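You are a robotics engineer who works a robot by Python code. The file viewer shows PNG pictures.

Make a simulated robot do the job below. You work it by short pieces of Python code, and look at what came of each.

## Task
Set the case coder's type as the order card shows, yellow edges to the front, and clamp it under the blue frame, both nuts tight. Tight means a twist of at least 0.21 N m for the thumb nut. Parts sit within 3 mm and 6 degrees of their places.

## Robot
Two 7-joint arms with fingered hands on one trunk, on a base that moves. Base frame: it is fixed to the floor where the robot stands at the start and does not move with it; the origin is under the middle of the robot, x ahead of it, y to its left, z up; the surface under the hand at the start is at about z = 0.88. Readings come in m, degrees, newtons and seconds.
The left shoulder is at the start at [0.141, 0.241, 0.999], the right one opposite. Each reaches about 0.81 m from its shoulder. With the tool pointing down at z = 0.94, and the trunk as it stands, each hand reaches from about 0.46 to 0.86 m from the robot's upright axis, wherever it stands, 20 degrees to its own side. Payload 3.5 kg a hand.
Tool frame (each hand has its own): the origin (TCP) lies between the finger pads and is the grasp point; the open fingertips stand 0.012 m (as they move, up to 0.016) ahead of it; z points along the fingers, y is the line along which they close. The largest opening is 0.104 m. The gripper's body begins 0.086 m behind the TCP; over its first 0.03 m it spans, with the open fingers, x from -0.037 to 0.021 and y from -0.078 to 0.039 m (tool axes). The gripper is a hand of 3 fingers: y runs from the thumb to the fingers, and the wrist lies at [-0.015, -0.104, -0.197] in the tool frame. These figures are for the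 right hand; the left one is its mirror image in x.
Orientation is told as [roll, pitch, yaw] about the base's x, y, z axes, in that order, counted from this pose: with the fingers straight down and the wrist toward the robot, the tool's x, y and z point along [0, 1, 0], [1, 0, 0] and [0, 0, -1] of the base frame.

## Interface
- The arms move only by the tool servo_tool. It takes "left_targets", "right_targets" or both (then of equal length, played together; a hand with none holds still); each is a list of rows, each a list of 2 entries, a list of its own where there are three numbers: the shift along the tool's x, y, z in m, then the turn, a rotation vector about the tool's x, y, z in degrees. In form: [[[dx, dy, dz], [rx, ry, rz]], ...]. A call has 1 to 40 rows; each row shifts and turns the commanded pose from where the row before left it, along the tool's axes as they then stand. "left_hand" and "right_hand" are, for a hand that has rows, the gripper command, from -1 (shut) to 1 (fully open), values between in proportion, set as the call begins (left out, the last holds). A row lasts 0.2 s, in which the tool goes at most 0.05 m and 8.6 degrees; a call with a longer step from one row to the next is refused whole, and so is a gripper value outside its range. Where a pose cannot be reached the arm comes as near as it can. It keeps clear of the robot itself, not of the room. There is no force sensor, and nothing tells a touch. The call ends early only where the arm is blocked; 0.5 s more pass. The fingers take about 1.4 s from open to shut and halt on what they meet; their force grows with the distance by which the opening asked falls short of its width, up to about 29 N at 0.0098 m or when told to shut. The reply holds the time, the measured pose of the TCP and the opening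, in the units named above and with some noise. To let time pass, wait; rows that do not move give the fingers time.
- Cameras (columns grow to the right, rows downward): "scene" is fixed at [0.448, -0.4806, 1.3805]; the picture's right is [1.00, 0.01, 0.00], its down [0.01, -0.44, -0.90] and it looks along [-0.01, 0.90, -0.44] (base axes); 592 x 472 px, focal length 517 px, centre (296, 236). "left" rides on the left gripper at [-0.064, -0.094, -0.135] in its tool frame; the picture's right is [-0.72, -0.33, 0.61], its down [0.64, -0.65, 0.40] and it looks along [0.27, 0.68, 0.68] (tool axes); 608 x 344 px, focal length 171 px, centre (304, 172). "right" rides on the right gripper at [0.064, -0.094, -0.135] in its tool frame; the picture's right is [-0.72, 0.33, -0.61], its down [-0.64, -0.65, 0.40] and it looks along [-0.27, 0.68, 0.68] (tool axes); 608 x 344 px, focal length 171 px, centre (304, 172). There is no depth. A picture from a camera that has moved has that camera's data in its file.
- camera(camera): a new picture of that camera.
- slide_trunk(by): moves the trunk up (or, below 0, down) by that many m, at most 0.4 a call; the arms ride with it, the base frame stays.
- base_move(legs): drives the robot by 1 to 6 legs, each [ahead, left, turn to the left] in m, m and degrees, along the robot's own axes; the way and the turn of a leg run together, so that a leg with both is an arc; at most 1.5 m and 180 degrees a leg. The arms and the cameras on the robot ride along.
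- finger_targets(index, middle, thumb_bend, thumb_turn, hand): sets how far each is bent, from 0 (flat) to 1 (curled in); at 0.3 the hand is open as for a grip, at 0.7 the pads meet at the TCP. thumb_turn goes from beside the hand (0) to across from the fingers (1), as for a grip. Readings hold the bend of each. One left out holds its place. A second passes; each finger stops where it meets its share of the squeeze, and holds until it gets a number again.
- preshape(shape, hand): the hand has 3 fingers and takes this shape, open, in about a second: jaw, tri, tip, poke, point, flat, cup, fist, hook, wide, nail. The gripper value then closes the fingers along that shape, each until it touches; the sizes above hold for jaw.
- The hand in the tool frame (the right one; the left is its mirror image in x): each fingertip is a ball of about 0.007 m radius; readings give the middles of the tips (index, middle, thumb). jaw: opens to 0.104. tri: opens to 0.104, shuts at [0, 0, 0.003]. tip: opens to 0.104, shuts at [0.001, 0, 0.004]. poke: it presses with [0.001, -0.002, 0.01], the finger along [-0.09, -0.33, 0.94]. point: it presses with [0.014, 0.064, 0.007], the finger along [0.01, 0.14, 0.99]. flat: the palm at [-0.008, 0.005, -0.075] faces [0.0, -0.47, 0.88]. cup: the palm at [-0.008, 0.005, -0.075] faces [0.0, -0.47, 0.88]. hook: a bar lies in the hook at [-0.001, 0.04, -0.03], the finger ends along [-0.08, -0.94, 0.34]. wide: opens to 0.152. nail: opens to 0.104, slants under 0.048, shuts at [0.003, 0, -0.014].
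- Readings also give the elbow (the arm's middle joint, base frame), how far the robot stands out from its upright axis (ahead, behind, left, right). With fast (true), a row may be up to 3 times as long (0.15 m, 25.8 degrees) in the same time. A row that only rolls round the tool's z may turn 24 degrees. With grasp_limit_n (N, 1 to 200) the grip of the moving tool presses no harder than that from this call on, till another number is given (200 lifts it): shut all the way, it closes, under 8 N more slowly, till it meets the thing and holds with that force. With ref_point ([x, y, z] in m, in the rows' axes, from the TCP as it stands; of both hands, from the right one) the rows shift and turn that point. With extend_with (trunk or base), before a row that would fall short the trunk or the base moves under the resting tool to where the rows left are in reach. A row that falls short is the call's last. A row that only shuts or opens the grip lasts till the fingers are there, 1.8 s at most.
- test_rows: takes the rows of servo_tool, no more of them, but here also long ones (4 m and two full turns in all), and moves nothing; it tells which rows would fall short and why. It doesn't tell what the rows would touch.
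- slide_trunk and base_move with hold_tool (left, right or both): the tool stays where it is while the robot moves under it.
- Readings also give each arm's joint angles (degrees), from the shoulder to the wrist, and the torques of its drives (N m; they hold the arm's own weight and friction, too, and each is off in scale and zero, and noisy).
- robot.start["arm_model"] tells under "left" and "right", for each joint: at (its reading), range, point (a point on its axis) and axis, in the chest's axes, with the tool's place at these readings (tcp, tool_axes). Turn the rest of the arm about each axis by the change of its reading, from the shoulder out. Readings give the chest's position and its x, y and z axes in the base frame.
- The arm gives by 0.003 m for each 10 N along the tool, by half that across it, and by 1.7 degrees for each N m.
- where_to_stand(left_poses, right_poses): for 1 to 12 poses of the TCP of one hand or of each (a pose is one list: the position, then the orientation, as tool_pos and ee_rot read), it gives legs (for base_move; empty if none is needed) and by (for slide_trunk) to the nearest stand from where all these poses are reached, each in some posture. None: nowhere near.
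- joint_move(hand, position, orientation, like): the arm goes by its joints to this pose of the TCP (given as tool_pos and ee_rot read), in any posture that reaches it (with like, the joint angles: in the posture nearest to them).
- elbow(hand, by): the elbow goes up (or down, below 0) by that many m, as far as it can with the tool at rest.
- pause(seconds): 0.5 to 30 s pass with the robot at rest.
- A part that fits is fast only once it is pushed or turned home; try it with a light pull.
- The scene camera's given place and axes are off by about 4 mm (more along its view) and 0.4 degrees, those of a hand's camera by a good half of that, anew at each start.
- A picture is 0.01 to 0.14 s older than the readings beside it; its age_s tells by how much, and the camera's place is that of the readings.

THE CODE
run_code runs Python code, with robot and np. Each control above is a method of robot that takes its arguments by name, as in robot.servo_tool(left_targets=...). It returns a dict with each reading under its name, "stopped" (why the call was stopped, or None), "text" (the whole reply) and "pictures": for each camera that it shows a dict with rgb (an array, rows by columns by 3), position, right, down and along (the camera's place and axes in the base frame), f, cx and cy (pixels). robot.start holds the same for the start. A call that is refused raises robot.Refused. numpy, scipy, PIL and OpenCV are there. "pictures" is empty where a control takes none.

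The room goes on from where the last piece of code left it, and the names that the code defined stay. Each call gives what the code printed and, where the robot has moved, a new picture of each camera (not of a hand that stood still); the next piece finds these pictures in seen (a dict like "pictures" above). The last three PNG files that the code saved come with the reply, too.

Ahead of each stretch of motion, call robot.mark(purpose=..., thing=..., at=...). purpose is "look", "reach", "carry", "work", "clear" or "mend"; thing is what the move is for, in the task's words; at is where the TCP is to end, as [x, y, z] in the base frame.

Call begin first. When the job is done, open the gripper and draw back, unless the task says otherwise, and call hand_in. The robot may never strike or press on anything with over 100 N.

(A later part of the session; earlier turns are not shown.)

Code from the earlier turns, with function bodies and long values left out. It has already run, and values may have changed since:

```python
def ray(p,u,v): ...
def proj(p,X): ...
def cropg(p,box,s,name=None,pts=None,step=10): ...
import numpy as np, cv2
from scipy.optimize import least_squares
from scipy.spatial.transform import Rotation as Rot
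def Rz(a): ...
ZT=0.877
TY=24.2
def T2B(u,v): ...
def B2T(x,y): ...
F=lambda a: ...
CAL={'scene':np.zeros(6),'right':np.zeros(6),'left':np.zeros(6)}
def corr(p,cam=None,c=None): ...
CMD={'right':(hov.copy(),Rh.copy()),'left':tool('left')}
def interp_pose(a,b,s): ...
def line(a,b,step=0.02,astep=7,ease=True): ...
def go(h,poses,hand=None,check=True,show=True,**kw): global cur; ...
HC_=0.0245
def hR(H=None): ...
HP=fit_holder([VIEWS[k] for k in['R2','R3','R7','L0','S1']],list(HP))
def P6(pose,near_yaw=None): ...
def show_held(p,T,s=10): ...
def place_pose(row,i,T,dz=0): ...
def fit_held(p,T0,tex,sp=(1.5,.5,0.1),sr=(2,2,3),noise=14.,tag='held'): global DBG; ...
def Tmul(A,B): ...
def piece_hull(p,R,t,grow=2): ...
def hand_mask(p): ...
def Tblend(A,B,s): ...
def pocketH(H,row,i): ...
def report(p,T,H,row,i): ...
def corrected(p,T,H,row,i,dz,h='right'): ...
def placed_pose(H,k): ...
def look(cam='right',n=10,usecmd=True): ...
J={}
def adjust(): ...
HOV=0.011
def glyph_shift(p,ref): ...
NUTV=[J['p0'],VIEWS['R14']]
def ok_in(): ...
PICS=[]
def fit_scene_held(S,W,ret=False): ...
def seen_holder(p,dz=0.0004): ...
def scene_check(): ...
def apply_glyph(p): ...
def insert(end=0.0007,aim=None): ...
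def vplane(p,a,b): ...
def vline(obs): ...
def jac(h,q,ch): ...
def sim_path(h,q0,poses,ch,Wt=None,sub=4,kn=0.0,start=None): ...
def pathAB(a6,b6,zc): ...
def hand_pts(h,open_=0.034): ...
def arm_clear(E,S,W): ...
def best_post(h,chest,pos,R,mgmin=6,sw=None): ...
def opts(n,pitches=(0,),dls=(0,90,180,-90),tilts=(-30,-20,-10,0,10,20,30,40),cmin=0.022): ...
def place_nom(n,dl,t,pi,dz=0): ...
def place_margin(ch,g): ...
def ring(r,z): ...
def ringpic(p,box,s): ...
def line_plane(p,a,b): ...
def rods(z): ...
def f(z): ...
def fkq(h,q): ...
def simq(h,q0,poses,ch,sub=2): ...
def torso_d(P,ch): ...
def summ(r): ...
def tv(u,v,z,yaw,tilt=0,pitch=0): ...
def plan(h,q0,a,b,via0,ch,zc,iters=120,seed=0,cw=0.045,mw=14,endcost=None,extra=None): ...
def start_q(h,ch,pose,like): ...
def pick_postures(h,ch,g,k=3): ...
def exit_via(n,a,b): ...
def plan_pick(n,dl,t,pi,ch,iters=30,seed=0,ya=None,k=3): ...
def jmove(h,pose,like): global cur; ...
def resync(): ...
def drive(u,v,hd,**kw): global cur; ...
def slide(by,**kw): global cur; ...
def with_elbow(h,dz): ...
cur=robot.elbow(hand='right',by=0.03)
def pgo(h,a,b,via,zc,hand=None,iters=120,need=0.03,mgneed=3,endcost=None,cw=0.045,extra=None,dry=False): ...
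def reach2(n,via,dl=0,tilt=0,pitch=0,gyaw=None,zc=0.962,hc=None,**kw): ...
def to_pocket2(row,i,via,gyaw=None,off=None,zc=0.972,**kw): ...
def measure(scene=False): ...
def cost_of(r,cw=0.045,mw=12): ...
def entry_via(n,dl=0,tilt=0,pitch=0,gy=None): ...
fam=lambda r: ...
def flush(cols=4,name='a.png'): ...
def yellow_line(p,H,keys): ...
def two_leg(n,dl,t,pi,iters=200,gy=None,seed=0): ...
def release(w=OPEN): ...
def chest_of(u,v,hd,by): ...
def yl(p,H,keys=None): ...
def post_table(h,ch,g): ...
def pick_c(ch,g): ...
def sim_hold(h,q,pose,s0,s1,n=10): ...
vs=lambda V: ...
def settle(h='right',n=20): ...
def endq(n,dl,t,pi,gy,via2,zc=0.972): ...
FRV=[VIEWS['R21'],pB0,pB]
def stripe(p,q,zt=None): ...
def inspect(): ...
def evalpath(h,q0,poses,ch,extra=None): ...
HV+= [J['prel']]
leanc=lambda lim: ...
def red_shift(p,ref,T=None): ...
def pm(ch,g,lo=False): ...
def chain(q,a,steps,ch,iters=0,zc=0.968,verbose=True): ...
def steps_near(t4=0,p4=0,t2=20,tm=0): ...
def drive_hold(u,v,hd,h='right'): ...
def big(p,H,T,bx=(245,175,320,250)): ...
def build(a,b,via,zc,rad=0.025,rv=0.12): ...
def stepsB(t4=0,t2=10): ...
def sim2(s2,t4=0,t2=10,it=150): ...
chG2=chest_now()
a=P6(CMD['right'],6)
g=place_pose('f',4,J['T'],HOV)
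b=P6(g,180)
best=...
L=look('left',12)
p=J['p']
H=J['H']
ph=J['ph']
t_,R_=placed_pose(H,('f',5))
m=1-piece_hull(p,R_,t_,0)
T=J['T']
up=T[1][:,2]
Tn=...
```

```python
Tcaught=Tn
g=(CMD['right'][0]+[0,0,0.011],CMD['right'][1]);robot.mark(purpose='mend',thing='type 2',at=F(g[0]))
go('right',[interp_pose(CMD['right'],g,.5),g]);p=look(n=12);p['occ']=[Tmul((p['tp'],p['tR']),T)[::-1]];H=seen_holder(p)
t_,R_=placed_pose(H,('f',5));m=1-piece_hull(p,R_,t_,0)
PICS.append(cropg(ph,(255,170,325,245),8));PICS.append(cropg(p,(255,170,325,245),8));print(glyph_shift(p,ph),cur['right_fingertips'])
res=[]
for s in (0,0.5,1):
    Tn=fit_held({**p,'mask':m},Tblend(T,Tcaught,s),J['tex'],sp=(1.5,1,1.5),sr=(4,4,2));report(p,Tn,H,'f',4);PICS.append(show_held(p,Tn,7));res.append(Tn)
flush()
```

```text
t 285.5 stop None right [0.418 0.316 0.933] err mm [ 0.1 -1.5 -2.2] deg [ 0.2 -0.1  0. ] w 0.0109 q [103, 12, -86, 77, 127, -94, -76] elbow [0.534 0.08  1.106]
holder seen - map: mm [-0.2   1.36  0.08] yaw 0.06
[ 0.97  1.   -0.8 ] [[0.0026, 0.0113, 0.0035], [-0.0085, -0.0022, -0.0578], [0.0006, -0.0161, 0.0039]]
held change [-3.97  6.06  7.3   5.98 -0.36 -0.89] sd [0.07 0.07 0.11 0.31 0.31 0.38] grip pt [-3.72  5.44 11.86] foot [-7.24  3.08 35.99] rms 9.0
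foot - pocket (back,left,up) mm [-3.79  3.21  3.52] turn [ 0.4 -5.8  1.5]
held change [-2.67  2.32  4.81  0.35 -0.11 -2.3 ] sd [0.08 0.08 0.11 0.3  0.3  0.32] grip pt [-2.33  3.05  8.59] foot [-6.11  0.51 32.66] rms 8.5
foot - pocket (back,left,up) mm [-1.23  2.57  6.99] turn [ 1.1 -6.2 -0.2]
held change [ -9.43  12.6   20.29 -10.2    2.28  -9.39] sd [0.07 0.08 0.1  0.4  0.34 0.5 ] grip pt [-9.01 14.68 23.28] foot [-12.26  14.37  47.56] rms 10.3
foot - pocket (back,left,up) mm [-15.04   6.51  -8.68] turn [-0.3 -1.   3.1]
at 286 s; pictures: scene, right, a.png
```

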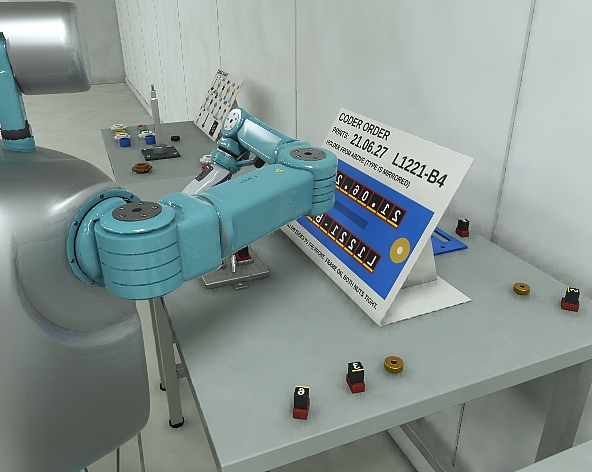

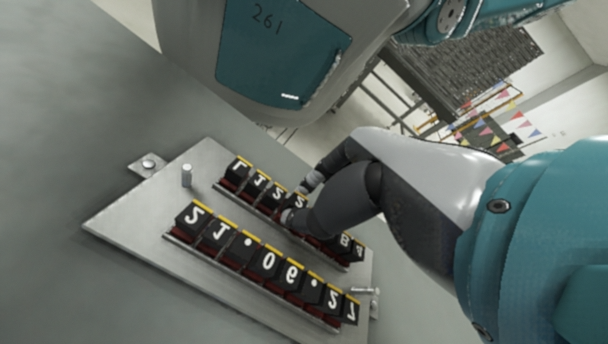

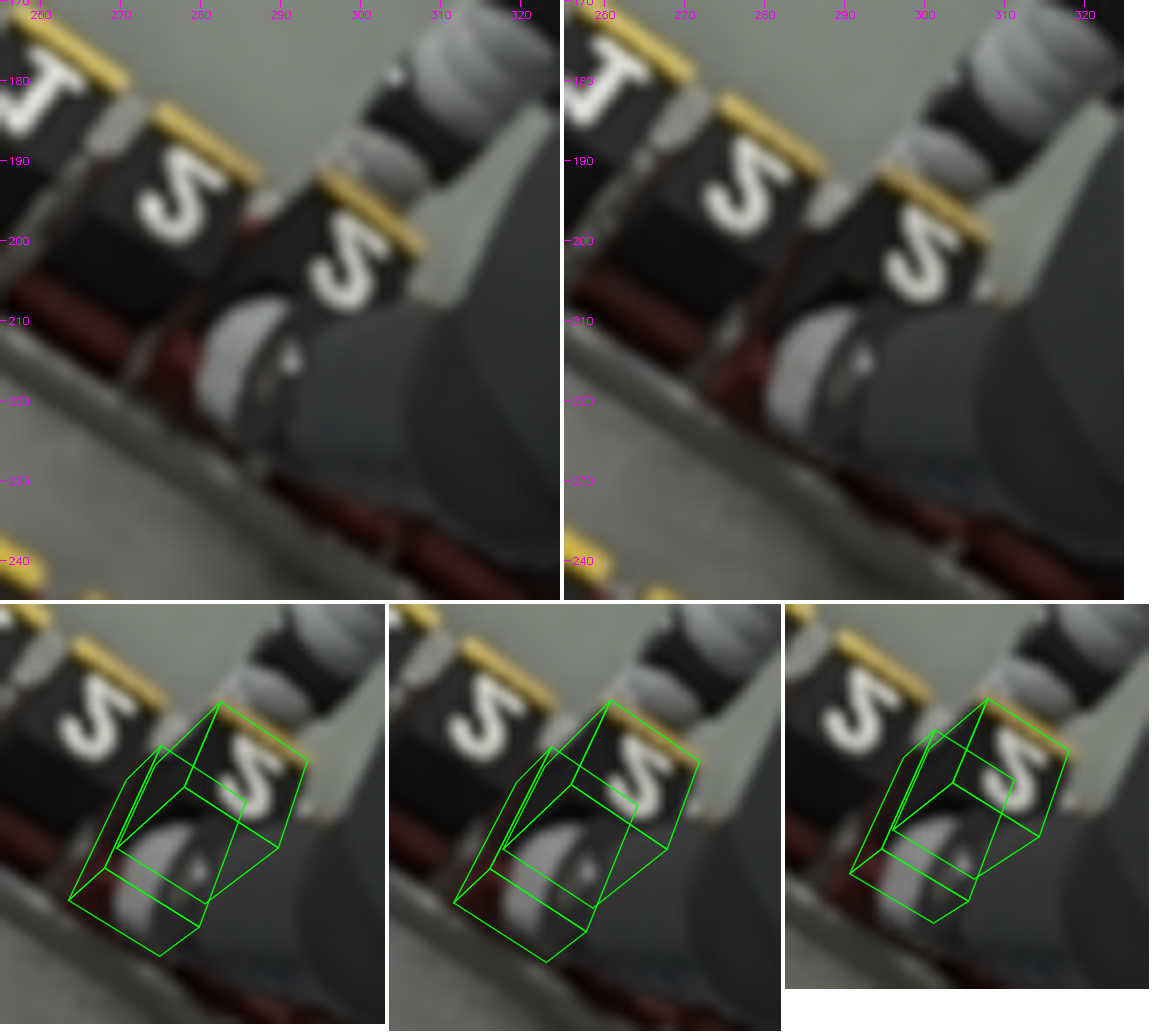

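```python
c=np.array([0,0,HC_]);gp0=T[0]+T[1]@c;print(gp0*1e3)
Tref=fit_held({**ph,'mask':1-piece_hull(ph,*placed_pose(J['H'],('f',5))[::-1],0)},T,J['tex'],sp=(1,0.02,0.05),sr=(3,3,2),tag='hover');print('hover refit turn',np.degrees(Rot.from_matrix(Tref[1]@T[1].T).as_rotvec()).round(1));report(ph,Tref,J['H'],'f',4)
R6=Rot.from_rotvec([np.radians(6),0,0]).as_matrix()@T[1]
for sz in (0.05,0.3):
    Tn=fit_held({**p,'mask':m},(gp0-R6@c,R6),J['tex'],sp=(1,0.02,sz),sr=(4,3,2));report(p,Tn,H,'f',4);PICS.append(show_held(p,Tn,8));PICS.append(DBG)
    print(np.degrees(Rot.from_matrix(Tn[1]@Tref[1].T).as_rotvec()).round(1))
    if sz<.1: Tnow=Tn
print(red_shift(p,ph,T))
flush()
```

```text
[ 0.2505 -0.6258  4.5595]
hover change [-0.23 -0.01  0.13  0.94 -1.48  4.01] sd [0.05 0.02 0.04 0.22 0.26 0.32] grip pt [ 0.02 -0.64  4.69] foot [-3.94 -1.18 28.86] rms 7.5
hover refit turn [ 0.9 -1.5  4. ]
foot - pocket (back,left,up) mm [ 0.04  0.38 11.89] turn [ 1.5 -1.5 -3.7]
held change [-0.44  0.05 -0.09  2.22  0.38  1.24] sd [0.05 0.02 0.04 0.21 0.25 0.33] grip pt [-0.19 -0.58  4.47] foot [-3.31 -4.   28.53] rms 8.6
foot - pocket (back,left,up) mm [ 3.28  0.41 11.49] turn [-0.4 -8.3 -0.3]
[ 7.2  2.2 -2.7]
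held change [-0.41  0.03 -0.59  0.97 -1.04  1.02] sd [0.06 0.02 0.07 0.25 0.31 0.35] grip pt [-0.16 -0.6   3.97] foot [-3.9  -3.49 28.01] rms 8.3
foot - pocket (back,left,up) mm [ 2.76  1.05 11.92] turn [ 1.  -7.  -0.3]
[ 6.   0.7 -2.9]
(array([0.77, 0.3 , 1.3 ]), array([-0.94, -1.11, -0.12]))
at 286 s; pictures: a.png
```

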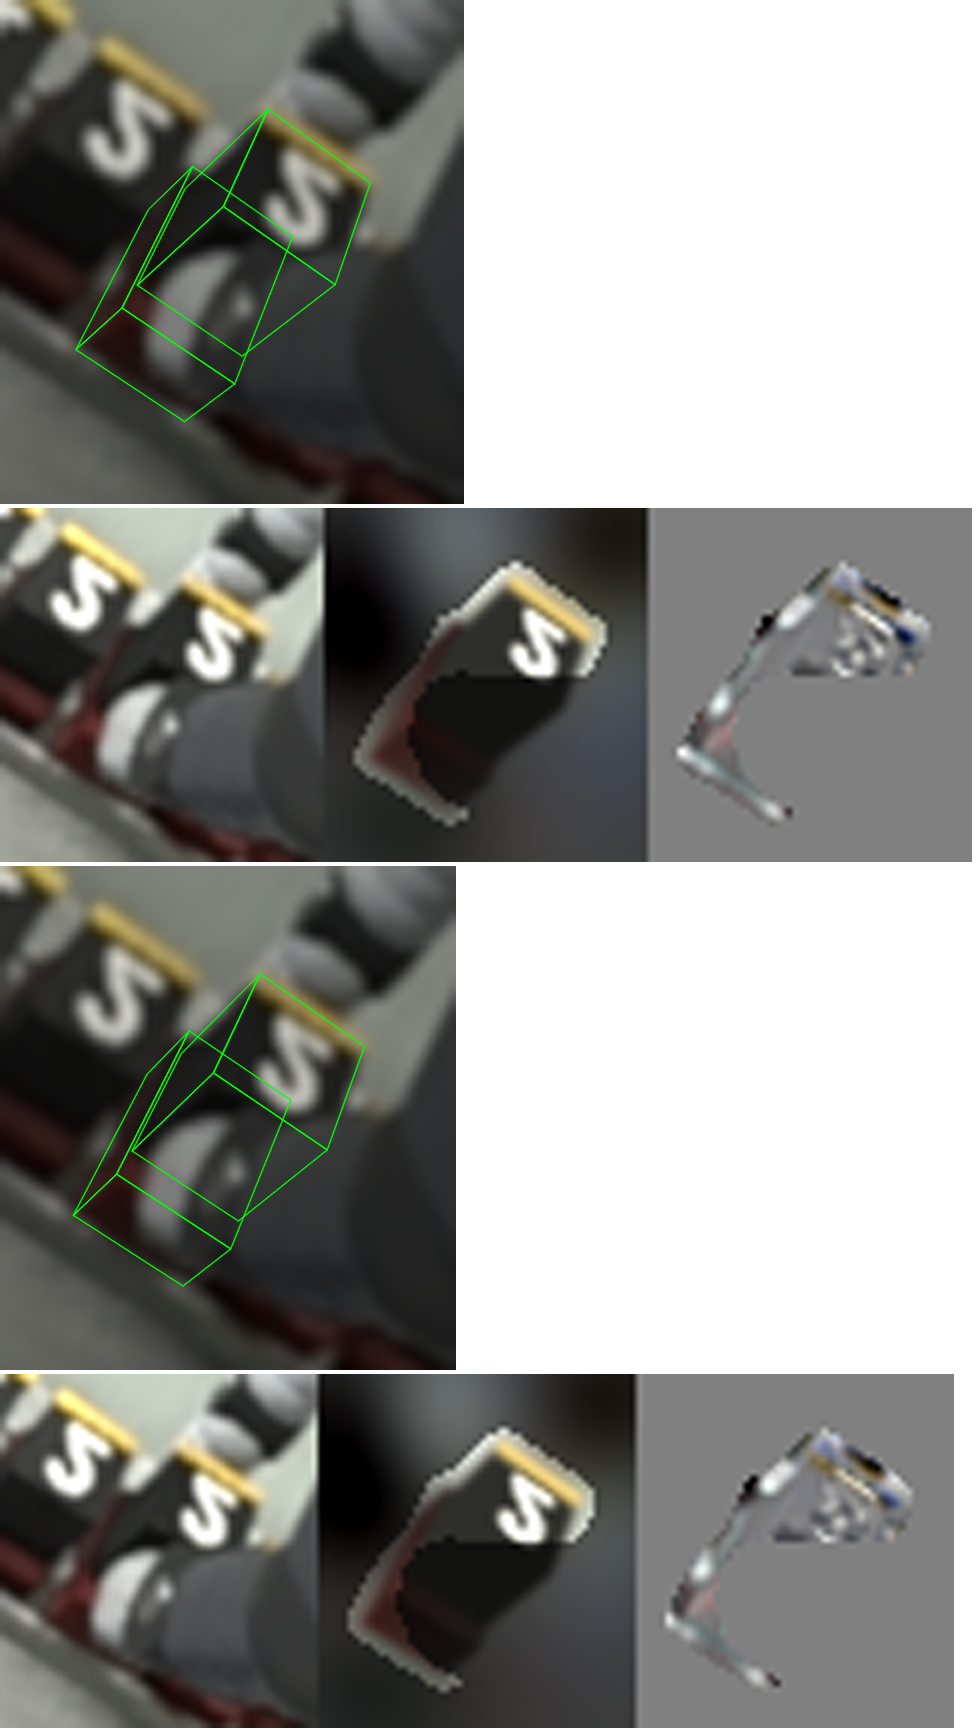

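```python
Tn=Tblend(Tnow,Tn,0.5);J['T']=Tn;J['Tg']=Tn;J['p1']=p
g=corrected(p,Tn,H,'f',4,0.0105);g=(g[0]+Rz(H['yaw'])@[-0.0005,0,0],g[1]);print(P6(g,180))
robot.mark(purpose='mend',thing='type 2',at=F(g[0]))
go('right',line(CMD['right'],g,0.004,4,ease=False));measure();PICS.pop();big(J['p'],J['H'],J['T'])
p,H=J['p'],J['H'];print(yellow_line(p,H,[('f',5),('f',6),('f',7)]))
W=Tmul((p['tp'],p['tR']),J['T']);q_=np.r_[W[0][:2],H['yaw']];print('stripe held',stripe(p,q_,W[0][2]),'f5',stripe(p,np.r_[pocketH(H,'f',5)[:2],H['yaw']],H['zp']),'f6',stripe(p,np.r_[pocketH(H,'f',6)[:2],H['yaw']],H['zp']))
flush()
```

```text
[  0.2525   0.4604   0.9339 180.8679   8.0816  -7.5276]
t 286.4 stop None right [0.42  0.315 0.931] err mm [ 1.1 -0.8 -2.7] deg [-0.1 -0.1  0.1] w 0.012 q [100, 12, -84, 71, 131, -98, -80] elbow [0.532 0.079 1.09 ]
glyph moved (tool mm) [-0.21 -0.64 -0.11] match 0.99
holder seen - map: mm [-0.59  1.63  0.3 ] yaw -0.17
foot - pocket (back,left,up) mm [ 0.74 -0.44 10.61] turn [-0.1  0.   0.3]
{('f', 5): (np.float64(-2.4), np.float64(-0.7), np.float64(0.6), np.float64(13.7)), ('f', 6): (np.float64(-2.7), np.float64(0.5), np.float64(-0.4), np.float64(15.2)), ('f', 7): (np.float64(-2.7), np.float64(-0.2), np.float64(-0.0), np.float64(15.6))}
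stripe held (np.float64(3.6), np.float64(-8.17)) f5 (np.float64(0.6), np.float64(-10.43)) f6 (np.float64(-0.1), np.float64(-10.63))
at 286 s; pictures: scene, right, a.png
```

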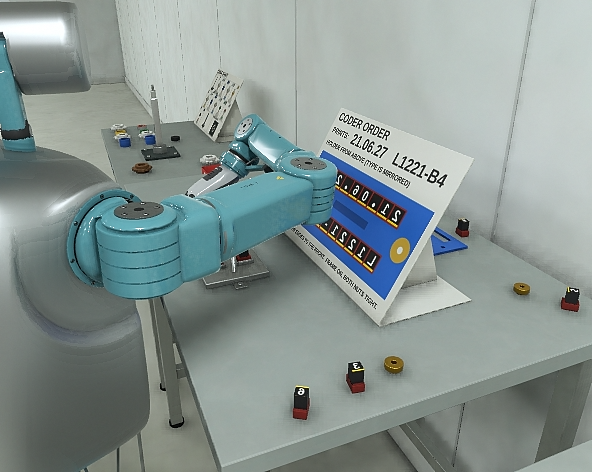

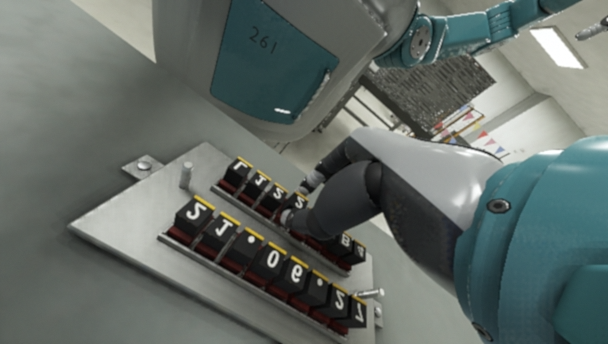

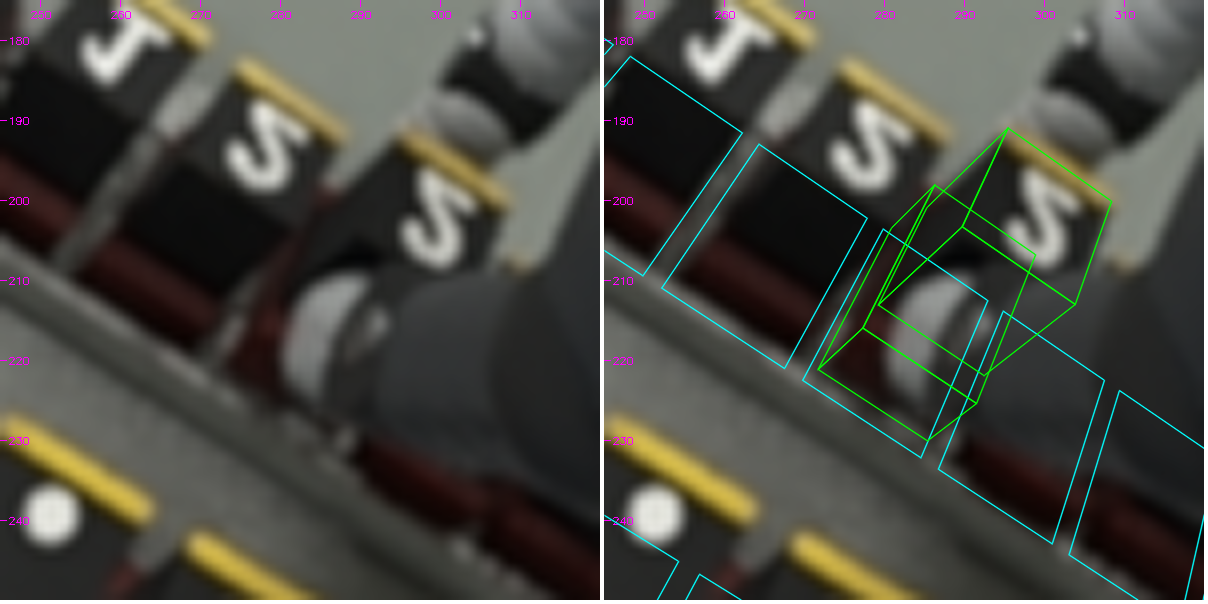

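```python
T=J['T'];J['T']=(T[0],T[1]@Rz(1.2))
robot.mark(purpose='carry',thing='type 2',at=F(place_pose('f',4,J['T'])[0]))
insert(0.0010,aim=[-0.001,0,0])
if ok_in(): release(0.030)
L=look('left',12);PICS.append(cropg(L,(420,60,608,150),5,step=20));flush()
```

```text
t 287.7 stop None right [0.418 0.316 0.923] err mm [ 1.2 -0.8 -1.3] deg [-0.2 -0.1  0.1] w 0.0117 q [99, 12, -84, 72, 130, -96, -79] elbow [0.531 0.078 1.087]
holder seen - map: mm [-0.47  1.22  0.37] yaw -0.18
foot - pocket (back,left,up) mm [-1.23  0.71  0.83] turn [-0.  0. -0.]
glyph shift since hover [ 0.99  0.   -0.6 ]
released: glyph shift [1.  0.1 0.9] yellow edge {('f', 4): [-1.7, -0.1, 0.3, 12.2]}
at 290 s; pictures: scene, right, a.png
```

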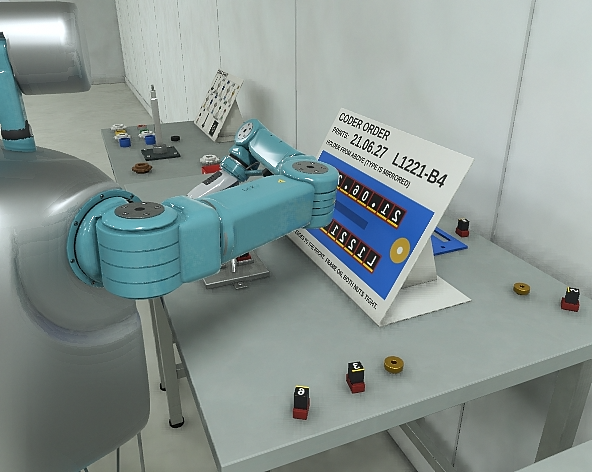

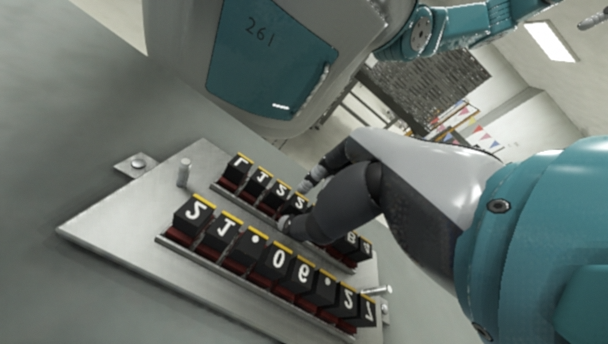

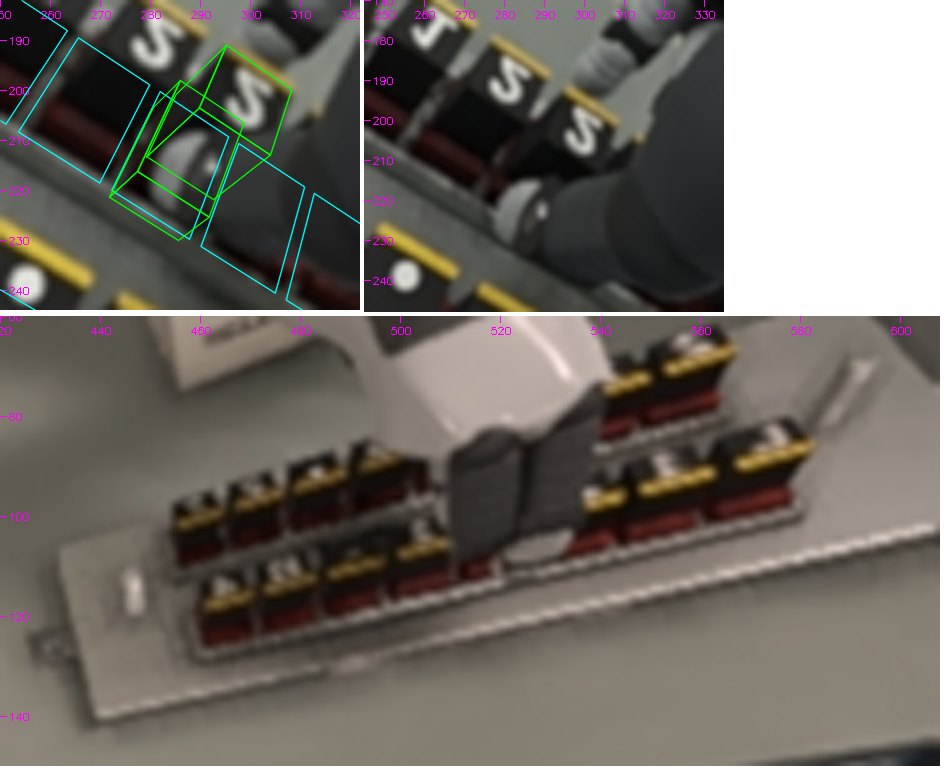

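```python
HV.append(J['prel'])
print(len(FRV))
FRV[0]=corr(FRV[0])
PICS.append(cropg(FRV[4],(185,10,295,160),8,step=10));PICS.append(cropg(FRV[3],(288,68,372,160),6,step=10));flush()
PICS.append(cropg(FRV[0],(275,30,340,140),8,step=10));PICS.append(cropg(FRV[5],(275,95,345,195),8,step=10));flush(name='b.png')
```

```text
7
at 290 s; pictures: a.png, b.png
```

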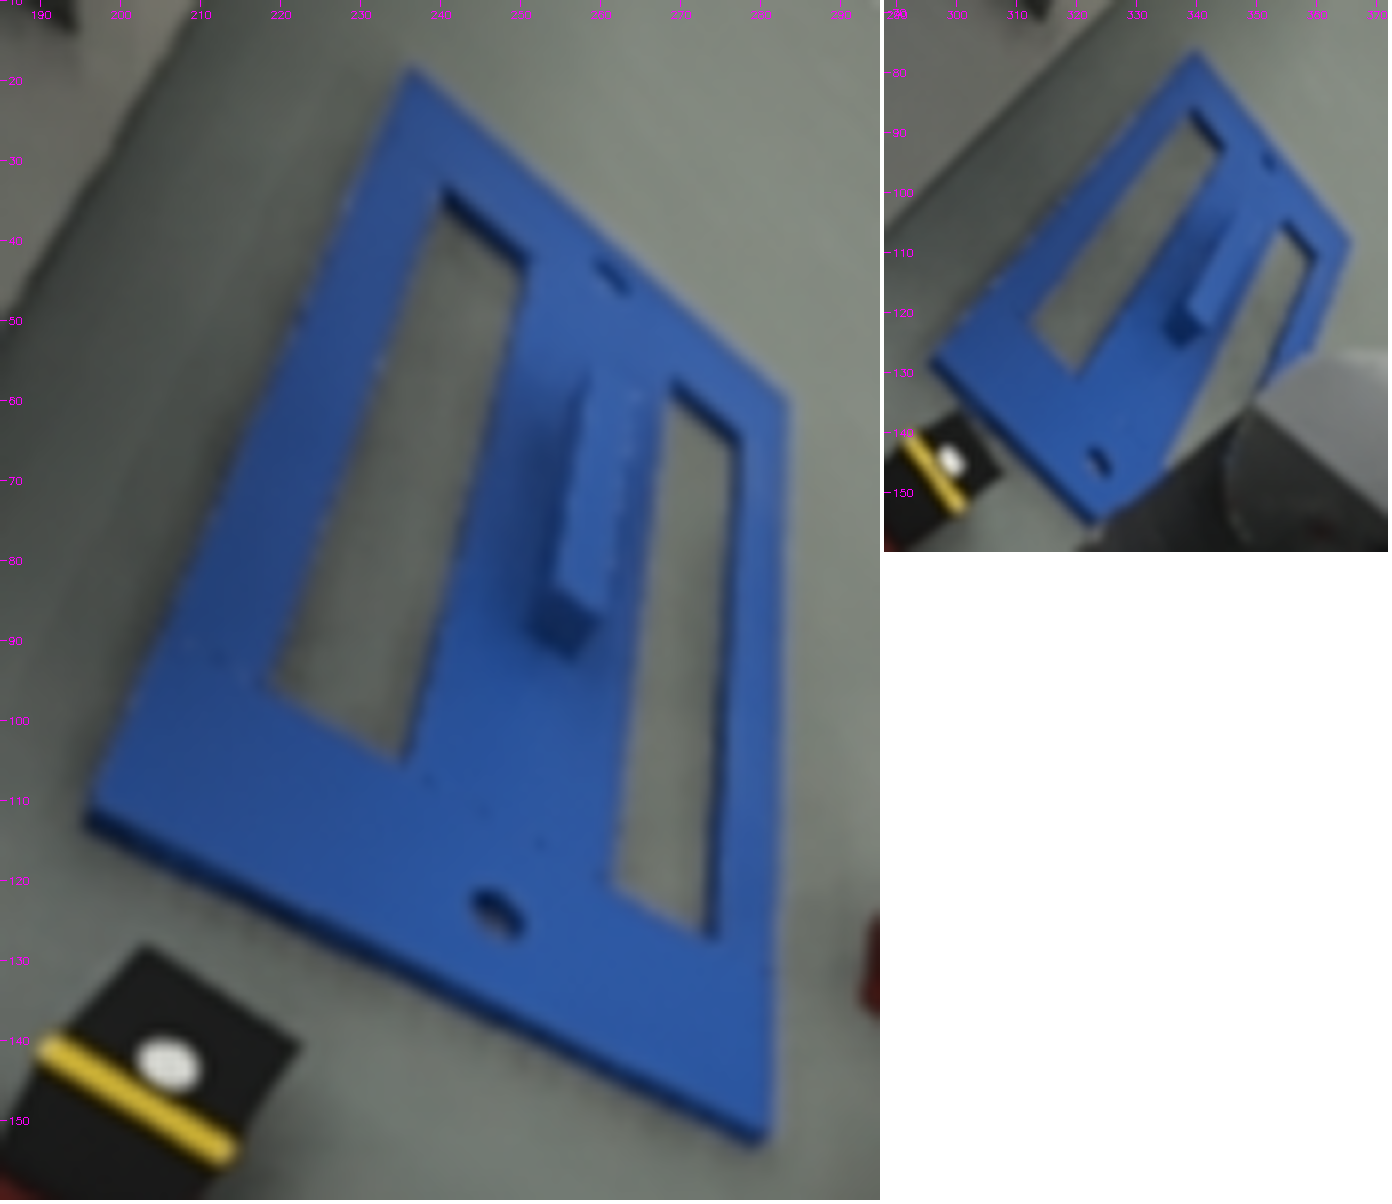

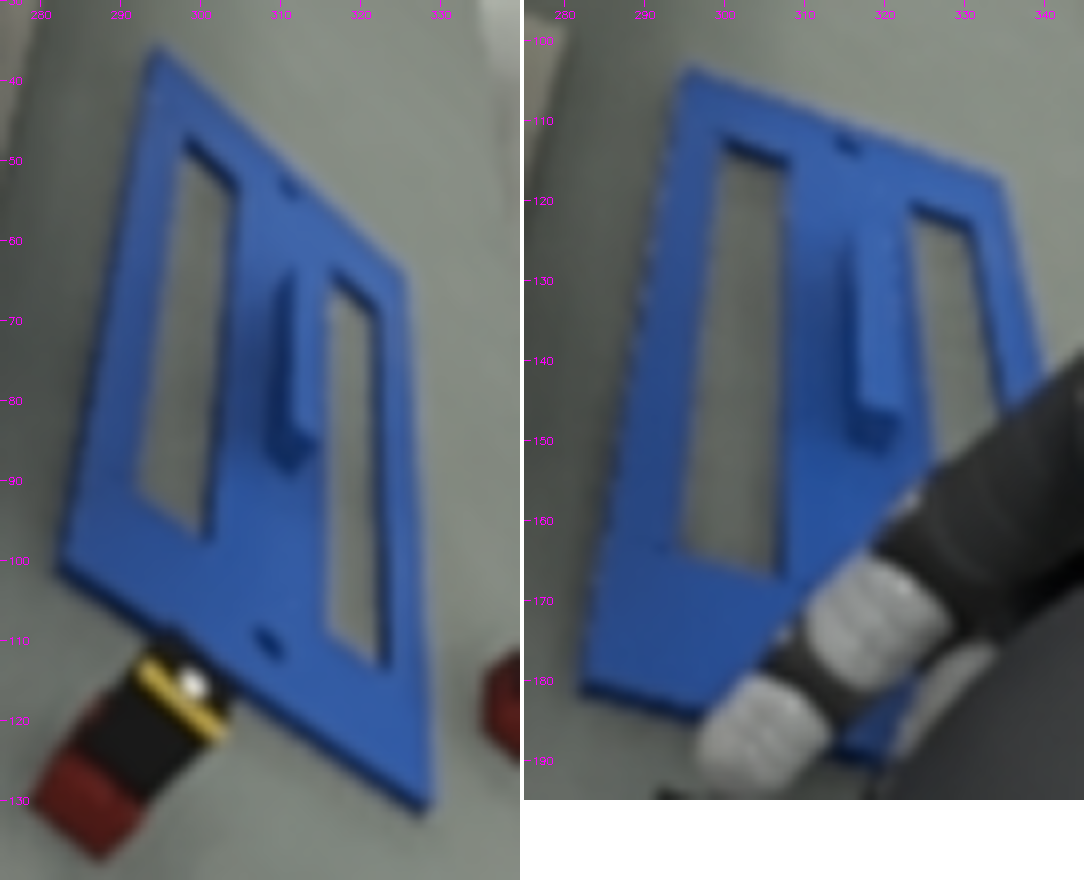

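```python
FK=['x','y','yaw','L','W','t','ro','sw','sl','hy','hl','hw','hh']
def fpt(D,nm):
    k,sx,sy,z=nm
    if k=='c': return [sx*D['W'],sy*D['L'],D['t']*z]
    if k=='s1': return [-D['ro']+sx*D['sw'],sy*D['sl'],D['t']*z]
    if k=='s2': return [D['ro']+sx*D['sw'],sy*D['sl'],D['t']*z]
    if k=='o': return [0,sy*D['hy'],D['t']*z]
    if k=='h': return [sx*D['hw'],sy*D['hl'],D['t']+D['hh']*z]
def fw(D,X): return np.array(X)@Rz(D['yaw']).T+[D['x'],D['y'],ZT]
cv=lambda o,s,L:[(n,(o[0]+x/s,o[1]+y/s)) for n,(x,y) in L]
FO={4:cv((185,10),8,[(('c',-1,1,1),(410,63)),(('c',1,1,1),(790,398)),(('c',-1,-1,1),(86,803)),(('c',-1,-1,0),(81,828)),(('c',1,-1,1),(775,1130)),(('c',1,-1,0),(762,1152)),
 (('s1',-1,-1,1),(268,685)),(('s1',1,-1,1),(415,772)),(('s1',-1,1,1),(442,180)),(('s1',1,1,1),(533,255)),(('s2',-1,-1,1),(608,885)),(('s2',1,-1,1),(720,947)),(('s2',-1,1,1),(672,373)),(('s2',1,1,1),(744,438)),
 (('o',0,-1,1),(498,913)),(('o',0,1,1),(614,277)),(('h',-1,-1,1),(553,582)),(('h',1,-1,1),(601,613)),(('h',1,-1,0),(573,662)),(('h',-1,-1,0),(525,632)),(('h',-1,1,1),(588,372))]),
 3:cv((288,68),6,[(('c',-1,1,1),(1195-884,46)),(('c',1,1,1),(1355-884,240)),(('c',-1,-1,1),(932-884,352)),(('s1',-1,-1,1),(1028-884,320)),(('s1',1,-1,1),(1078-884,378)),(('s1',-1,1,1),(1190-884,104)),(('s2',1,1,1),(1320-884,257)),(('o',0,-1,1),(1100-884,462)),(('o',0,1,1),(1270-884,161)),(('h',-1,-1,1),(1186-884,305)),(('h',1,-1,1),(1204-884,326)),(('h',1,-1,0),(1182-884,349))]),
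 0:cv((275,30),8,[(('c',-1,1,1),(155,40)),(('c',1,1,1),(406,272)),(('c',-1,-1,1),(58,555)),(('c',1,-1,1),(436,803)),(('s1',-1,-1,1),(133,492)),(('s1',1,-1,1),(214,549)),(('s2',-1,-1,1),(325,630)),(('s2',1,-1,1),(392,676)),(('o',0,-1,1),(269,642)),(('o',0,1,1),(291,189)),(('h',-1,-1,1),(292,425)),(('h',1,-1,1),(318,441)),(('h',1,-1,0),(294,477)),(('h',-1,1,1),(296,266))]),
 5:cv((275,95),8,[(('c',-1,1,1),(686-524,63)),(('c',1,1,1),(1003-524,178)),(('c',-1,-1,1),(580-524,680)),(('s1',-1,-1,1),(677-524,552)),(('s1',1,-1,1),(790-524,581)),(('s1',-1,1,1),(722-524,131)),(('s1',1,1,1),(792-524,156)),(('s2',1,1,1),(975-524,219)),(('o',0,1,1),(848-524,146)),(('h',-1,-1,1),(858-524,403)),(('h',1,-1,1),(901-524,414)),(('h',1,-1,0),(888-524,456)),(('h',-1,1,1),(852-524,225))])}
x0=np.r_[T2B(0.885,0.255),TY,.128,.055,.004,.028,.011,.089,.1065,.04,.005,.012];sc=np.r_[1e-3,1e-3,1,[1e-3]*10]
def res_(z):
    D=dict(zip(FK,x0+z[:13]*sc));r=[]
    for j,(k,L) in enumerate(FO.items()):
        d=z[13+5*j:18+5*j];p=corr(FRV[k],c=CAL['right']+np.r_[d[:3],d[3],d[4],0])
        r+=[((proj(p,fw(D,[fpt(D,n) for n,_ in L]))-[u for _,u in L])/0.4).ravel(),d/[.8,.8,.8,.12,.12]]
    return np.concatenate(r)
r=least_squares(res_,np.zeros(33),loss='soft_l1');FD=dict(zip(FK,x0+r.x[:13]*sc));sd=np.sqrt(np.diag(np.linalg.inv(r.jac.T@r.jac)))
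print({k:(round(v*(1 if k=='yaw' else 1e3),2),round(s,2)) for (k,v),s in zip(FD.items(),sd)},B2T(FD['x'],FD['y']),FD['yaw']-TY,np.sqrt((r.fun**2).mean()))
def frame_lines(D):
    Ls=[]
    for k in ['c','s1','s2','h']:
        for z in (0,1): Ls.append([fpt(D,(k,a,b,z)) for a,b in[(-1,-1),(1,-1),(1,1),(-1,1)]])
    for sy in(-1,1): Ls.append([[D.get('hr',.0045)*np.cos(a),sy*D['hy']+D.get('hr',.0045)*np.sin(a),D['t']] for a in np.linspace(0,2*np.pi,16,endpoint=False)])
    return [np.array(l) for l in Ls]
def draw_frame(p,W,bx,s,D=None,im=None):
    im=cropg(p,bx,s,step=20) if im is None else im
    for i,l in enumerate(frame_lines(D or FD)):
        if i in(2,4): continue
        cv2.polylines(im,[np.int32(((proj(p,l@W[1].T+W[0])-bx[:2])*s-.5)*16)],True,(255,255,0),1,cv2.LINE_AA,4)
    return im
FW=(np.array([FD['x'],FD['y'],ZT]),Rz(FD['yaw']))
PICS.append(draw_frame(FRV[4],FW,(185,10,295,160),7));S=look('scene',10);PICS.append(draw_frame(S,FW,(400,215,480,265),7));flush()
```

```text
{'x': (np.float64(700.62), np.float64(0.7)), 'y': (np.float64(595.72), np.float64(1.75)), 'yaw': (np.float64(23.32), np.float64(0.09)), 'L': (np.float64(125.53), np.float64(0.96)), 'W': (np.float64(51.97), np.float64(0.33)), 't': (np.float64(4.53), np.float64(0.6)), 'ro': (np.float64(27.88), np.float64(0.24)), 'sw': (np.float64(10.79), np.float64(0.19)), 'sl': (np.float64(88.81), np.float64(0.64)), 'hy': (np.float64(108.38), np.float64(0.85)), 'hl': (np.float64(38.44), np.float64(0.54)), 'hw': (np.float64(4.7), np.float64(0.22)), 'hh': (np.float64(10.51), np.float64(0.34))} [0.8833 0.2562] -0.881458104706681 0.6980555647640387
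at 290 s; pictures: a.png
```

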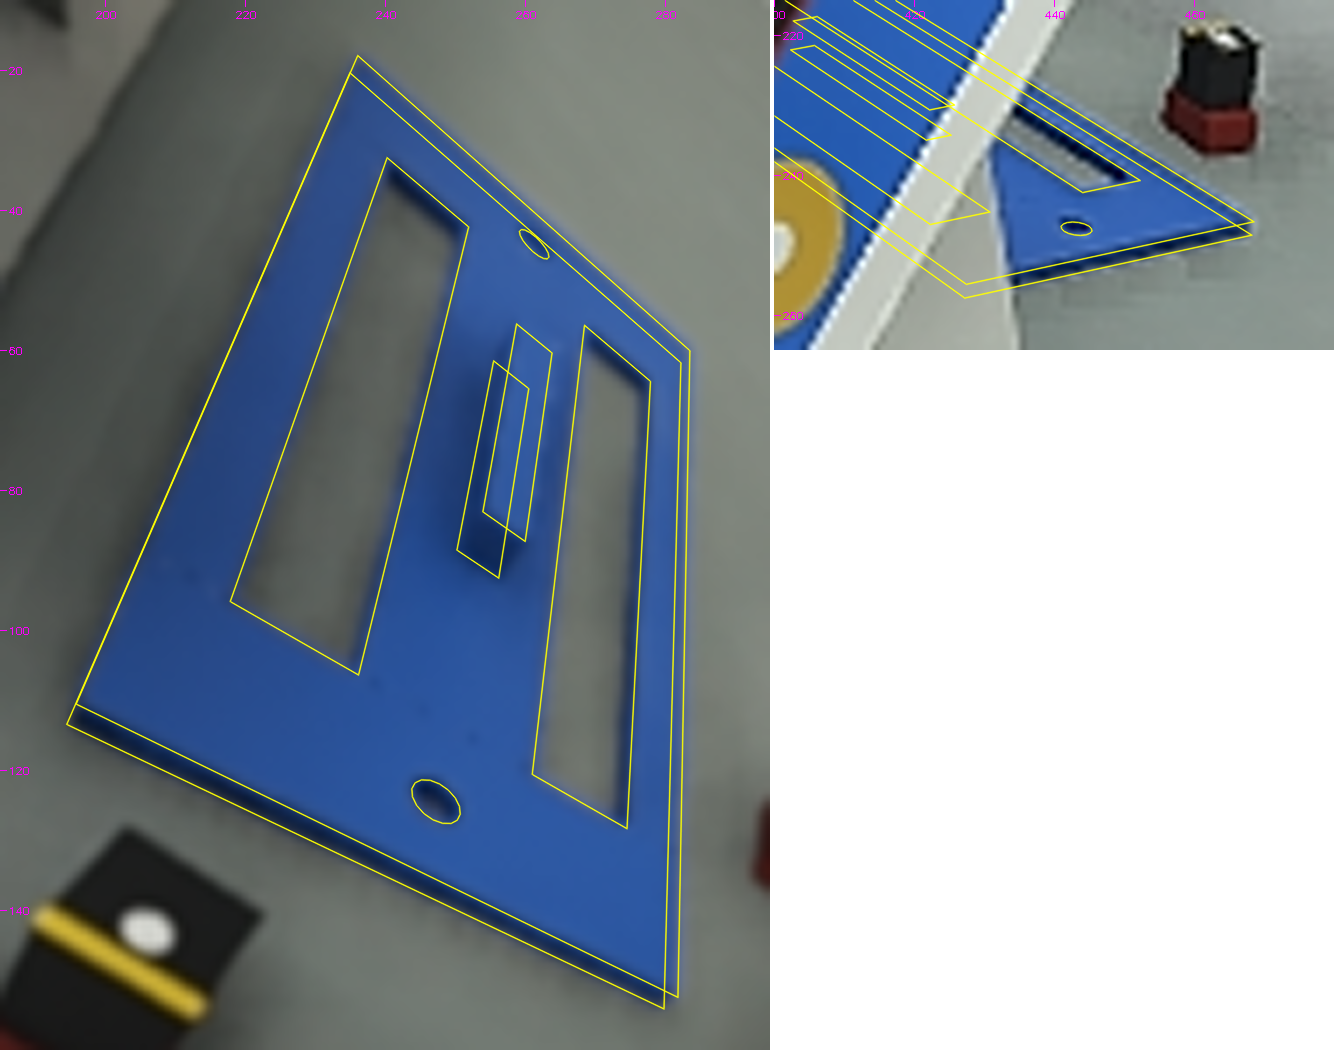

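```python
def studW(sg,z,H=None):
    H=H or HP;R,t=hR(H);return np.array([0,sg*0.108,z])@R.T+t
print(len(HV))
for i,p in enumerate(HV):
    for sg in (1,-1):
        X=studW(sg,0.912);uv=proj(p,X);d=np.linalg.norm(X-p['position'])
        if 20<uv[0]<590 and 20<uv[1]<325 and d<0.2 and (X-p['position'])@p['along']>0 and hand_mask(p)[int(uv[1]),int(uv[0])]>0:
            bx=tuple(np.int32([uv[0]-20,uv[1]-20,uv[0]+20,uv[1]+20]));im=cropg(p,bx,5,pts=[proj(p,studW(sg,z)) for z in(0.8934,0.9134,0.9294)],step=10);cv2.putText(im,'%d %d'%(i,sg),(130,190),0,.6,(255,255,0),1);PICS.append(im)
flush()
N1,N2=np.r_[T2B(0.575,-0.13),ZT+.005],np.r_[T2B(0.90,-0.045),ZT+.005]
for i,p in enumerate(NUTV):
    for k,X in ((1,N1),(2,N2)):
        uv=proj(p,X);d=np.linalg.norm(X-p['position'])
        if 10<uv[0]<600 and 10<uv[1]<335 and d<0.26 and (X-p['position'])@p['along']>0:
            bx=tuple(np.int32([max(0,uv[0]-32),max(0,uv[1]-32),min(608,uv[0]+32),min(344,uv[1]+32)]));im=cropg(p,bx,5,pts=[uv],step=10);cv2.putText(im,'%d n%d'%(i,k),(230,40),0,.6,(255,255,0),1);PICS.append(im)
flush(name='b.png')
```

```text
14
at 290 s; pictures: a.png, b.png
```

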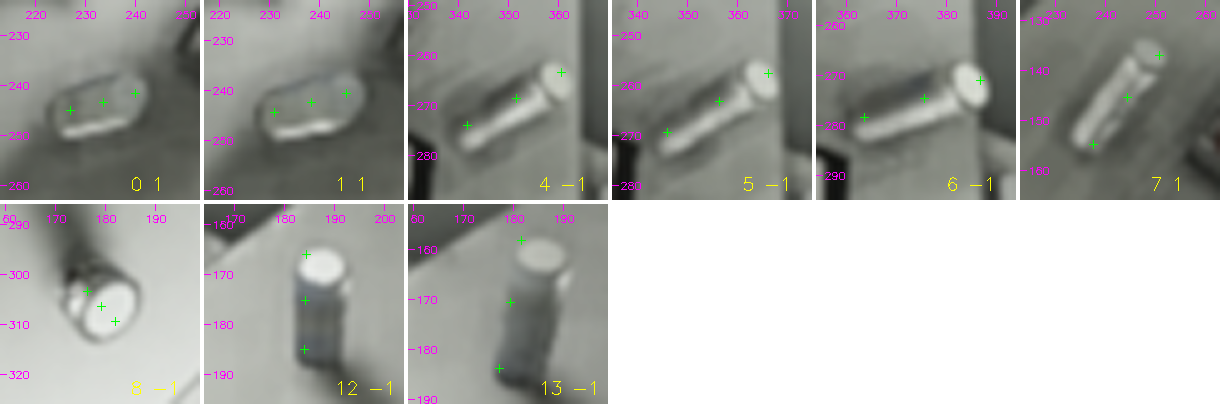

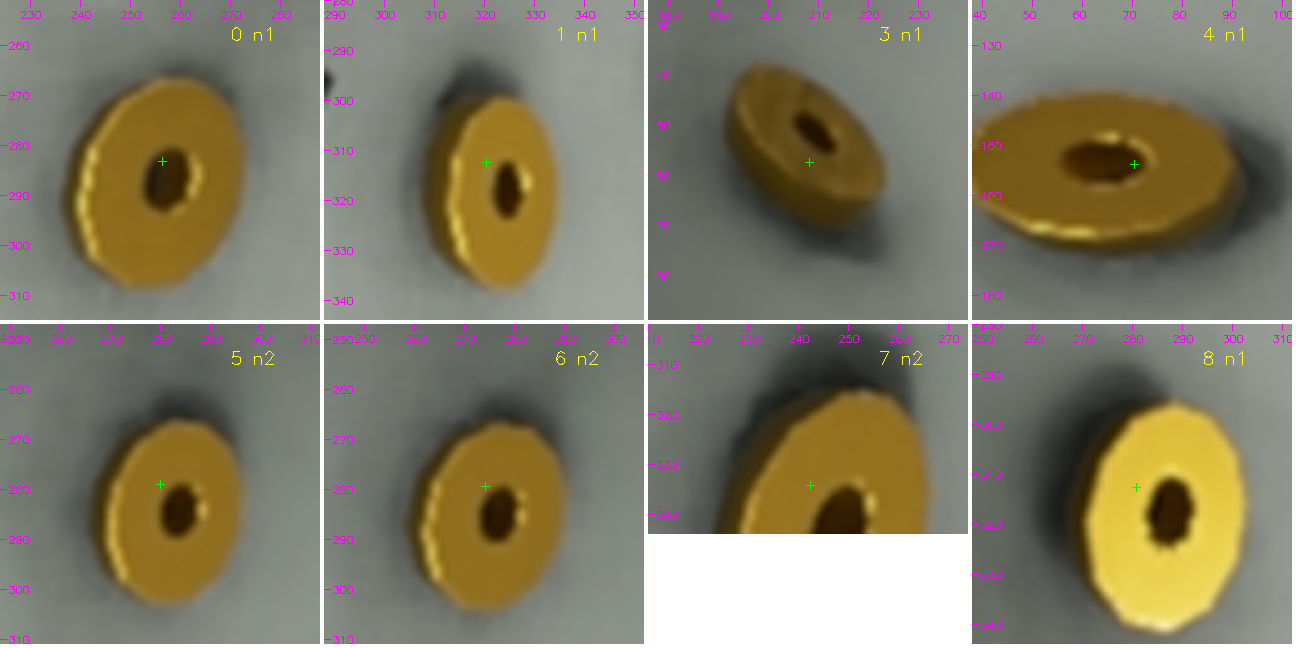

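```python
def circ(r,z,n=48): a=np.linspace(0,2*np.pi,n,endpoint=False);return np.c_[r*np.cos(a),r*np.sin(a),np.full(n,z)]
def soft_poly(uv,bx,ss=4,sig=.8):
    w,h=bx[2]-bx[0],bx[3]-bx[1];X,Y=np.meshgrid(np.arange(w)+bx[0]+.5,np.arange(h)+bx[1]+.5)
    hu=uv[cv2.convexHull(np.float32(uv),returnPoints=False).ravel()];e=np.roll(hu,-1,0)-hu;n=np.c_[e[:,1],-e[:,0]];n/=np.linalg.norm(n,axis=1)[:,None]+1e-12
    if ((hu.mean(0)-hu)*n).sum()>0: n=-n
    d=((X[...,None]-hu[:,0])*n[:,0]+(Y[...,None]-hu[:,1])*n[:,1]).max(-1)
    from scipy.special import ndtr
    return ndtr(-d/sig)
def nut_layers(p,W,ND,bx,sig=.8):
    pr=lambda V:proj(p,V@W[1].T+W[0]);top=soft_poly(pr(circ(ND['r'],ND['h'])),bx,sig=sig);al=soft_poly(pr(np.r_[circ(ND['r'],ND['h']),circ(ND['r'],0)]),bx,sig=sig);ho=soft_poly(pr(circ(ND['ri'],ND['h'])),bx,sig=sig)
    return np.stack([top-ho,al-top,ho,1-al],-1)
def nut_box(p,W,ND,m=4):
    uv=proj(p,np.r_[circ(ND['r'],ND['h']),circ(ND['r'],0)]@W[1].T+W[0]);return (max(0,int(uv[:,0].min())-m),max(0,int(uv[:,1].min())-m),min(608,int(uv[:,0].max())+m+1),min(344,int(uv[:,1].max())+m+1))
def nut_res(p,W,ND,bx,ret=False):
    Ls=nut_layers(p,W,ND,bx,p.get('sig',.8));I=p['rgb'][bx[1]:bx[3],bx[0]:bx[2]].astype(float);w=p['mask'][bx[1]:bx[3],bx[0]:bx[2]] if 'mask' in p else np.ones(I.shape[:2])
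    ch=np.stack([(I[...,0]-I[...,2]),(I[...,1]-I[...,2])],-1);A=Ls.reshape(-1,4)*w.reshape(-1,1);Y=ch.reshape(-1,2)*w.reshape(-1,1)
    C=np.linalg.solve(A.T@A+1e-3*np.eye(4),A.T@Y);e=Y-A@C
    return (e.reshape(ch.shape),C) if ret else e.ravel()
ND={'r':0.0135,'h':0.010,'ri':0.004};NO=[(0,1),(1,1),(3,1),(4,1),(8,1),(5,2),(6,2),(7,2)];NP={1:N1[:2].copy(),2:N2[:2].copy()}
NV=[corr(p) for p in NUTV]
for q in NV: q.pop('mask',None)
x=np.zeros(7+3*len(NO))
for it in range(3):
    def un(z): return {1:NP[1]+z[0:2]*1e-3,2:NP[2]+z[2:4]*1e-3},{'r':ND['r']+z[4]*1e-3,'h':ND['h']+z[5]*1e-3,'ri':ND['ri']+z[6]*1e-3}
    Ws=lambda z,j:(np.r_[un(z)[0][NO[j][1]],ZT]+z[7+3*j:10+3*j]*1e-3,np.eye(3))
    bxs=[nut_box(NV[i],Ws(x,j),un(x)[1],6) for j,(i,k) in enumerate(NO)]
    f=lambda z:np.concatenate([nut_res(NV[i],Ws(z-10,j),un(z-10)[1],bxs[j])/30 for j,(i,k) in enumerate(NO)]+[(z[7:]-10)/0.8])
    r=least_squares(f,x+10,diff_step=0.005,max_nfev=12);x=r.x-10
NP,ND=un(x);print(NP,ND,x[7:].reshape(-1,3).round(1),[B2T(*v) for v in NP.values()])
def draw_nut(p,W,bx,s,im=None,col=(0,255,0)):
    im=cropg(p,bx,s) if im is None else im
    for V in (circ(ND['r'],ND['h']),circ(ND['r'],0),circ(ND['ri'],ND['h'])): cv2.polylines(im,[np.int32(((proj(p,V@W[1].T+W[0])-bx[:2])*s-.5)*16)],True,col,1,cv2.LINE_AA,4)
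    return im
for j,(i,k) in enumerate(NO): PICS.append(draw_nut(NV[i],(np.r_[NP[k],ZT]+x[7+3*j:10+3*j]*1e-3,np.eye(3)),bxs[j],6))
flush()
SO=[(0,1,(238.3,241.5)),(1,1,(244,240.4)),(7,1,(249,136.3)),(4,-1,(359.3,265)),(5,-1,(364.6,258.6)),(6,-1,(384.8,271.6)),(8,-1,(180.6,307)),(12,-1,(187.5,168.2)),(13,-1,(185.6,161.2))]
import io,contextlib
for i,sg,uv in SO:
    p=HV[i]
    with contextlib.redirect_stdout(io.StringIO()): H=seen_holder(p)
    o=(p['position']-[H['x'],H['y'],H['zp']])@Rz(H['yaw']);d=ray(p,*uv)@Rz(H['yaw']);print(i,sg,[((o+d*(z-o[2])/d[2])[:2]*1e3).round(1).tolist() for z in(.033,.036,.039)],(np.array([H['x']-HP['x'],H['y']-HP['y'],H['zp']-HP['zp']])@Rz(HP['yaw'])*1e3).round(1))
```

```text
{1: array([0.5794, 0.1146]), 2: array([0.8457, 0.3262])} {'r': np.float64(0.014010934250977367), 'h': np.float64(0.006211341509915445), 'ri': np.float64(0.0040798768977025265)} [[ 0.3  1.9  0.9]
 [ 2.6  1.9  1.2]
 [-2.8  1.6  3.5]
 [-2.4 -0.1  0.4]
 [ 1.1 -3.5 -0.1]
 [-1.1  1.3 -0.1]
 [-1.3  0.9 -0.4]
 [-1.  -1.2  0.7]] [array([ 0.5754, -0.133 ]), array([ 0.9051, -0.0491])]
0 1 [[0.4, 107.3], [1.1, 108.0], [1.8, 108.6]] [0.1 0.7 0.8]
1 1 [[0.2, 107.4], [1.0, 108.1], [1.7, 108.8]] [0.  0.5 0.6]
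7 1 [[1.1, 108.6], [-1.6, 108.4], [-4.3, 108.2]] [-0.4  1.3  0.1]
4 -1 [[0.6, -108.5], [-1.0, -106.7], [-2.6, -104.9]] [-0.9  0.2  0.2]
5 -1 [[0.4, -108.5], [-1.4, -106.6], [-3.1, -104.8]] [-0.3  0.4  0.1]
6 -1 [[0.6, -108.1], [-0.8, -105.9], [-2.2, -103.7]] [-0.6  0.2  0.3]
8 -1 [[0.4, -107.7], [0.3, -107.1], [0.3, -106.6]] [-0.3  1.2  0.3]
12 -1 [[-0.7, -107.7], [0.6, -106.6], [2.0, -105.5]] [-0.1  1.6  0.4]
13 -1 [[-0.7, -105.4], [1.3, -104.1], [3.2, -102.8]] [-0.6 -0.2  0.6]
at 290 s; pictures: a.png
```

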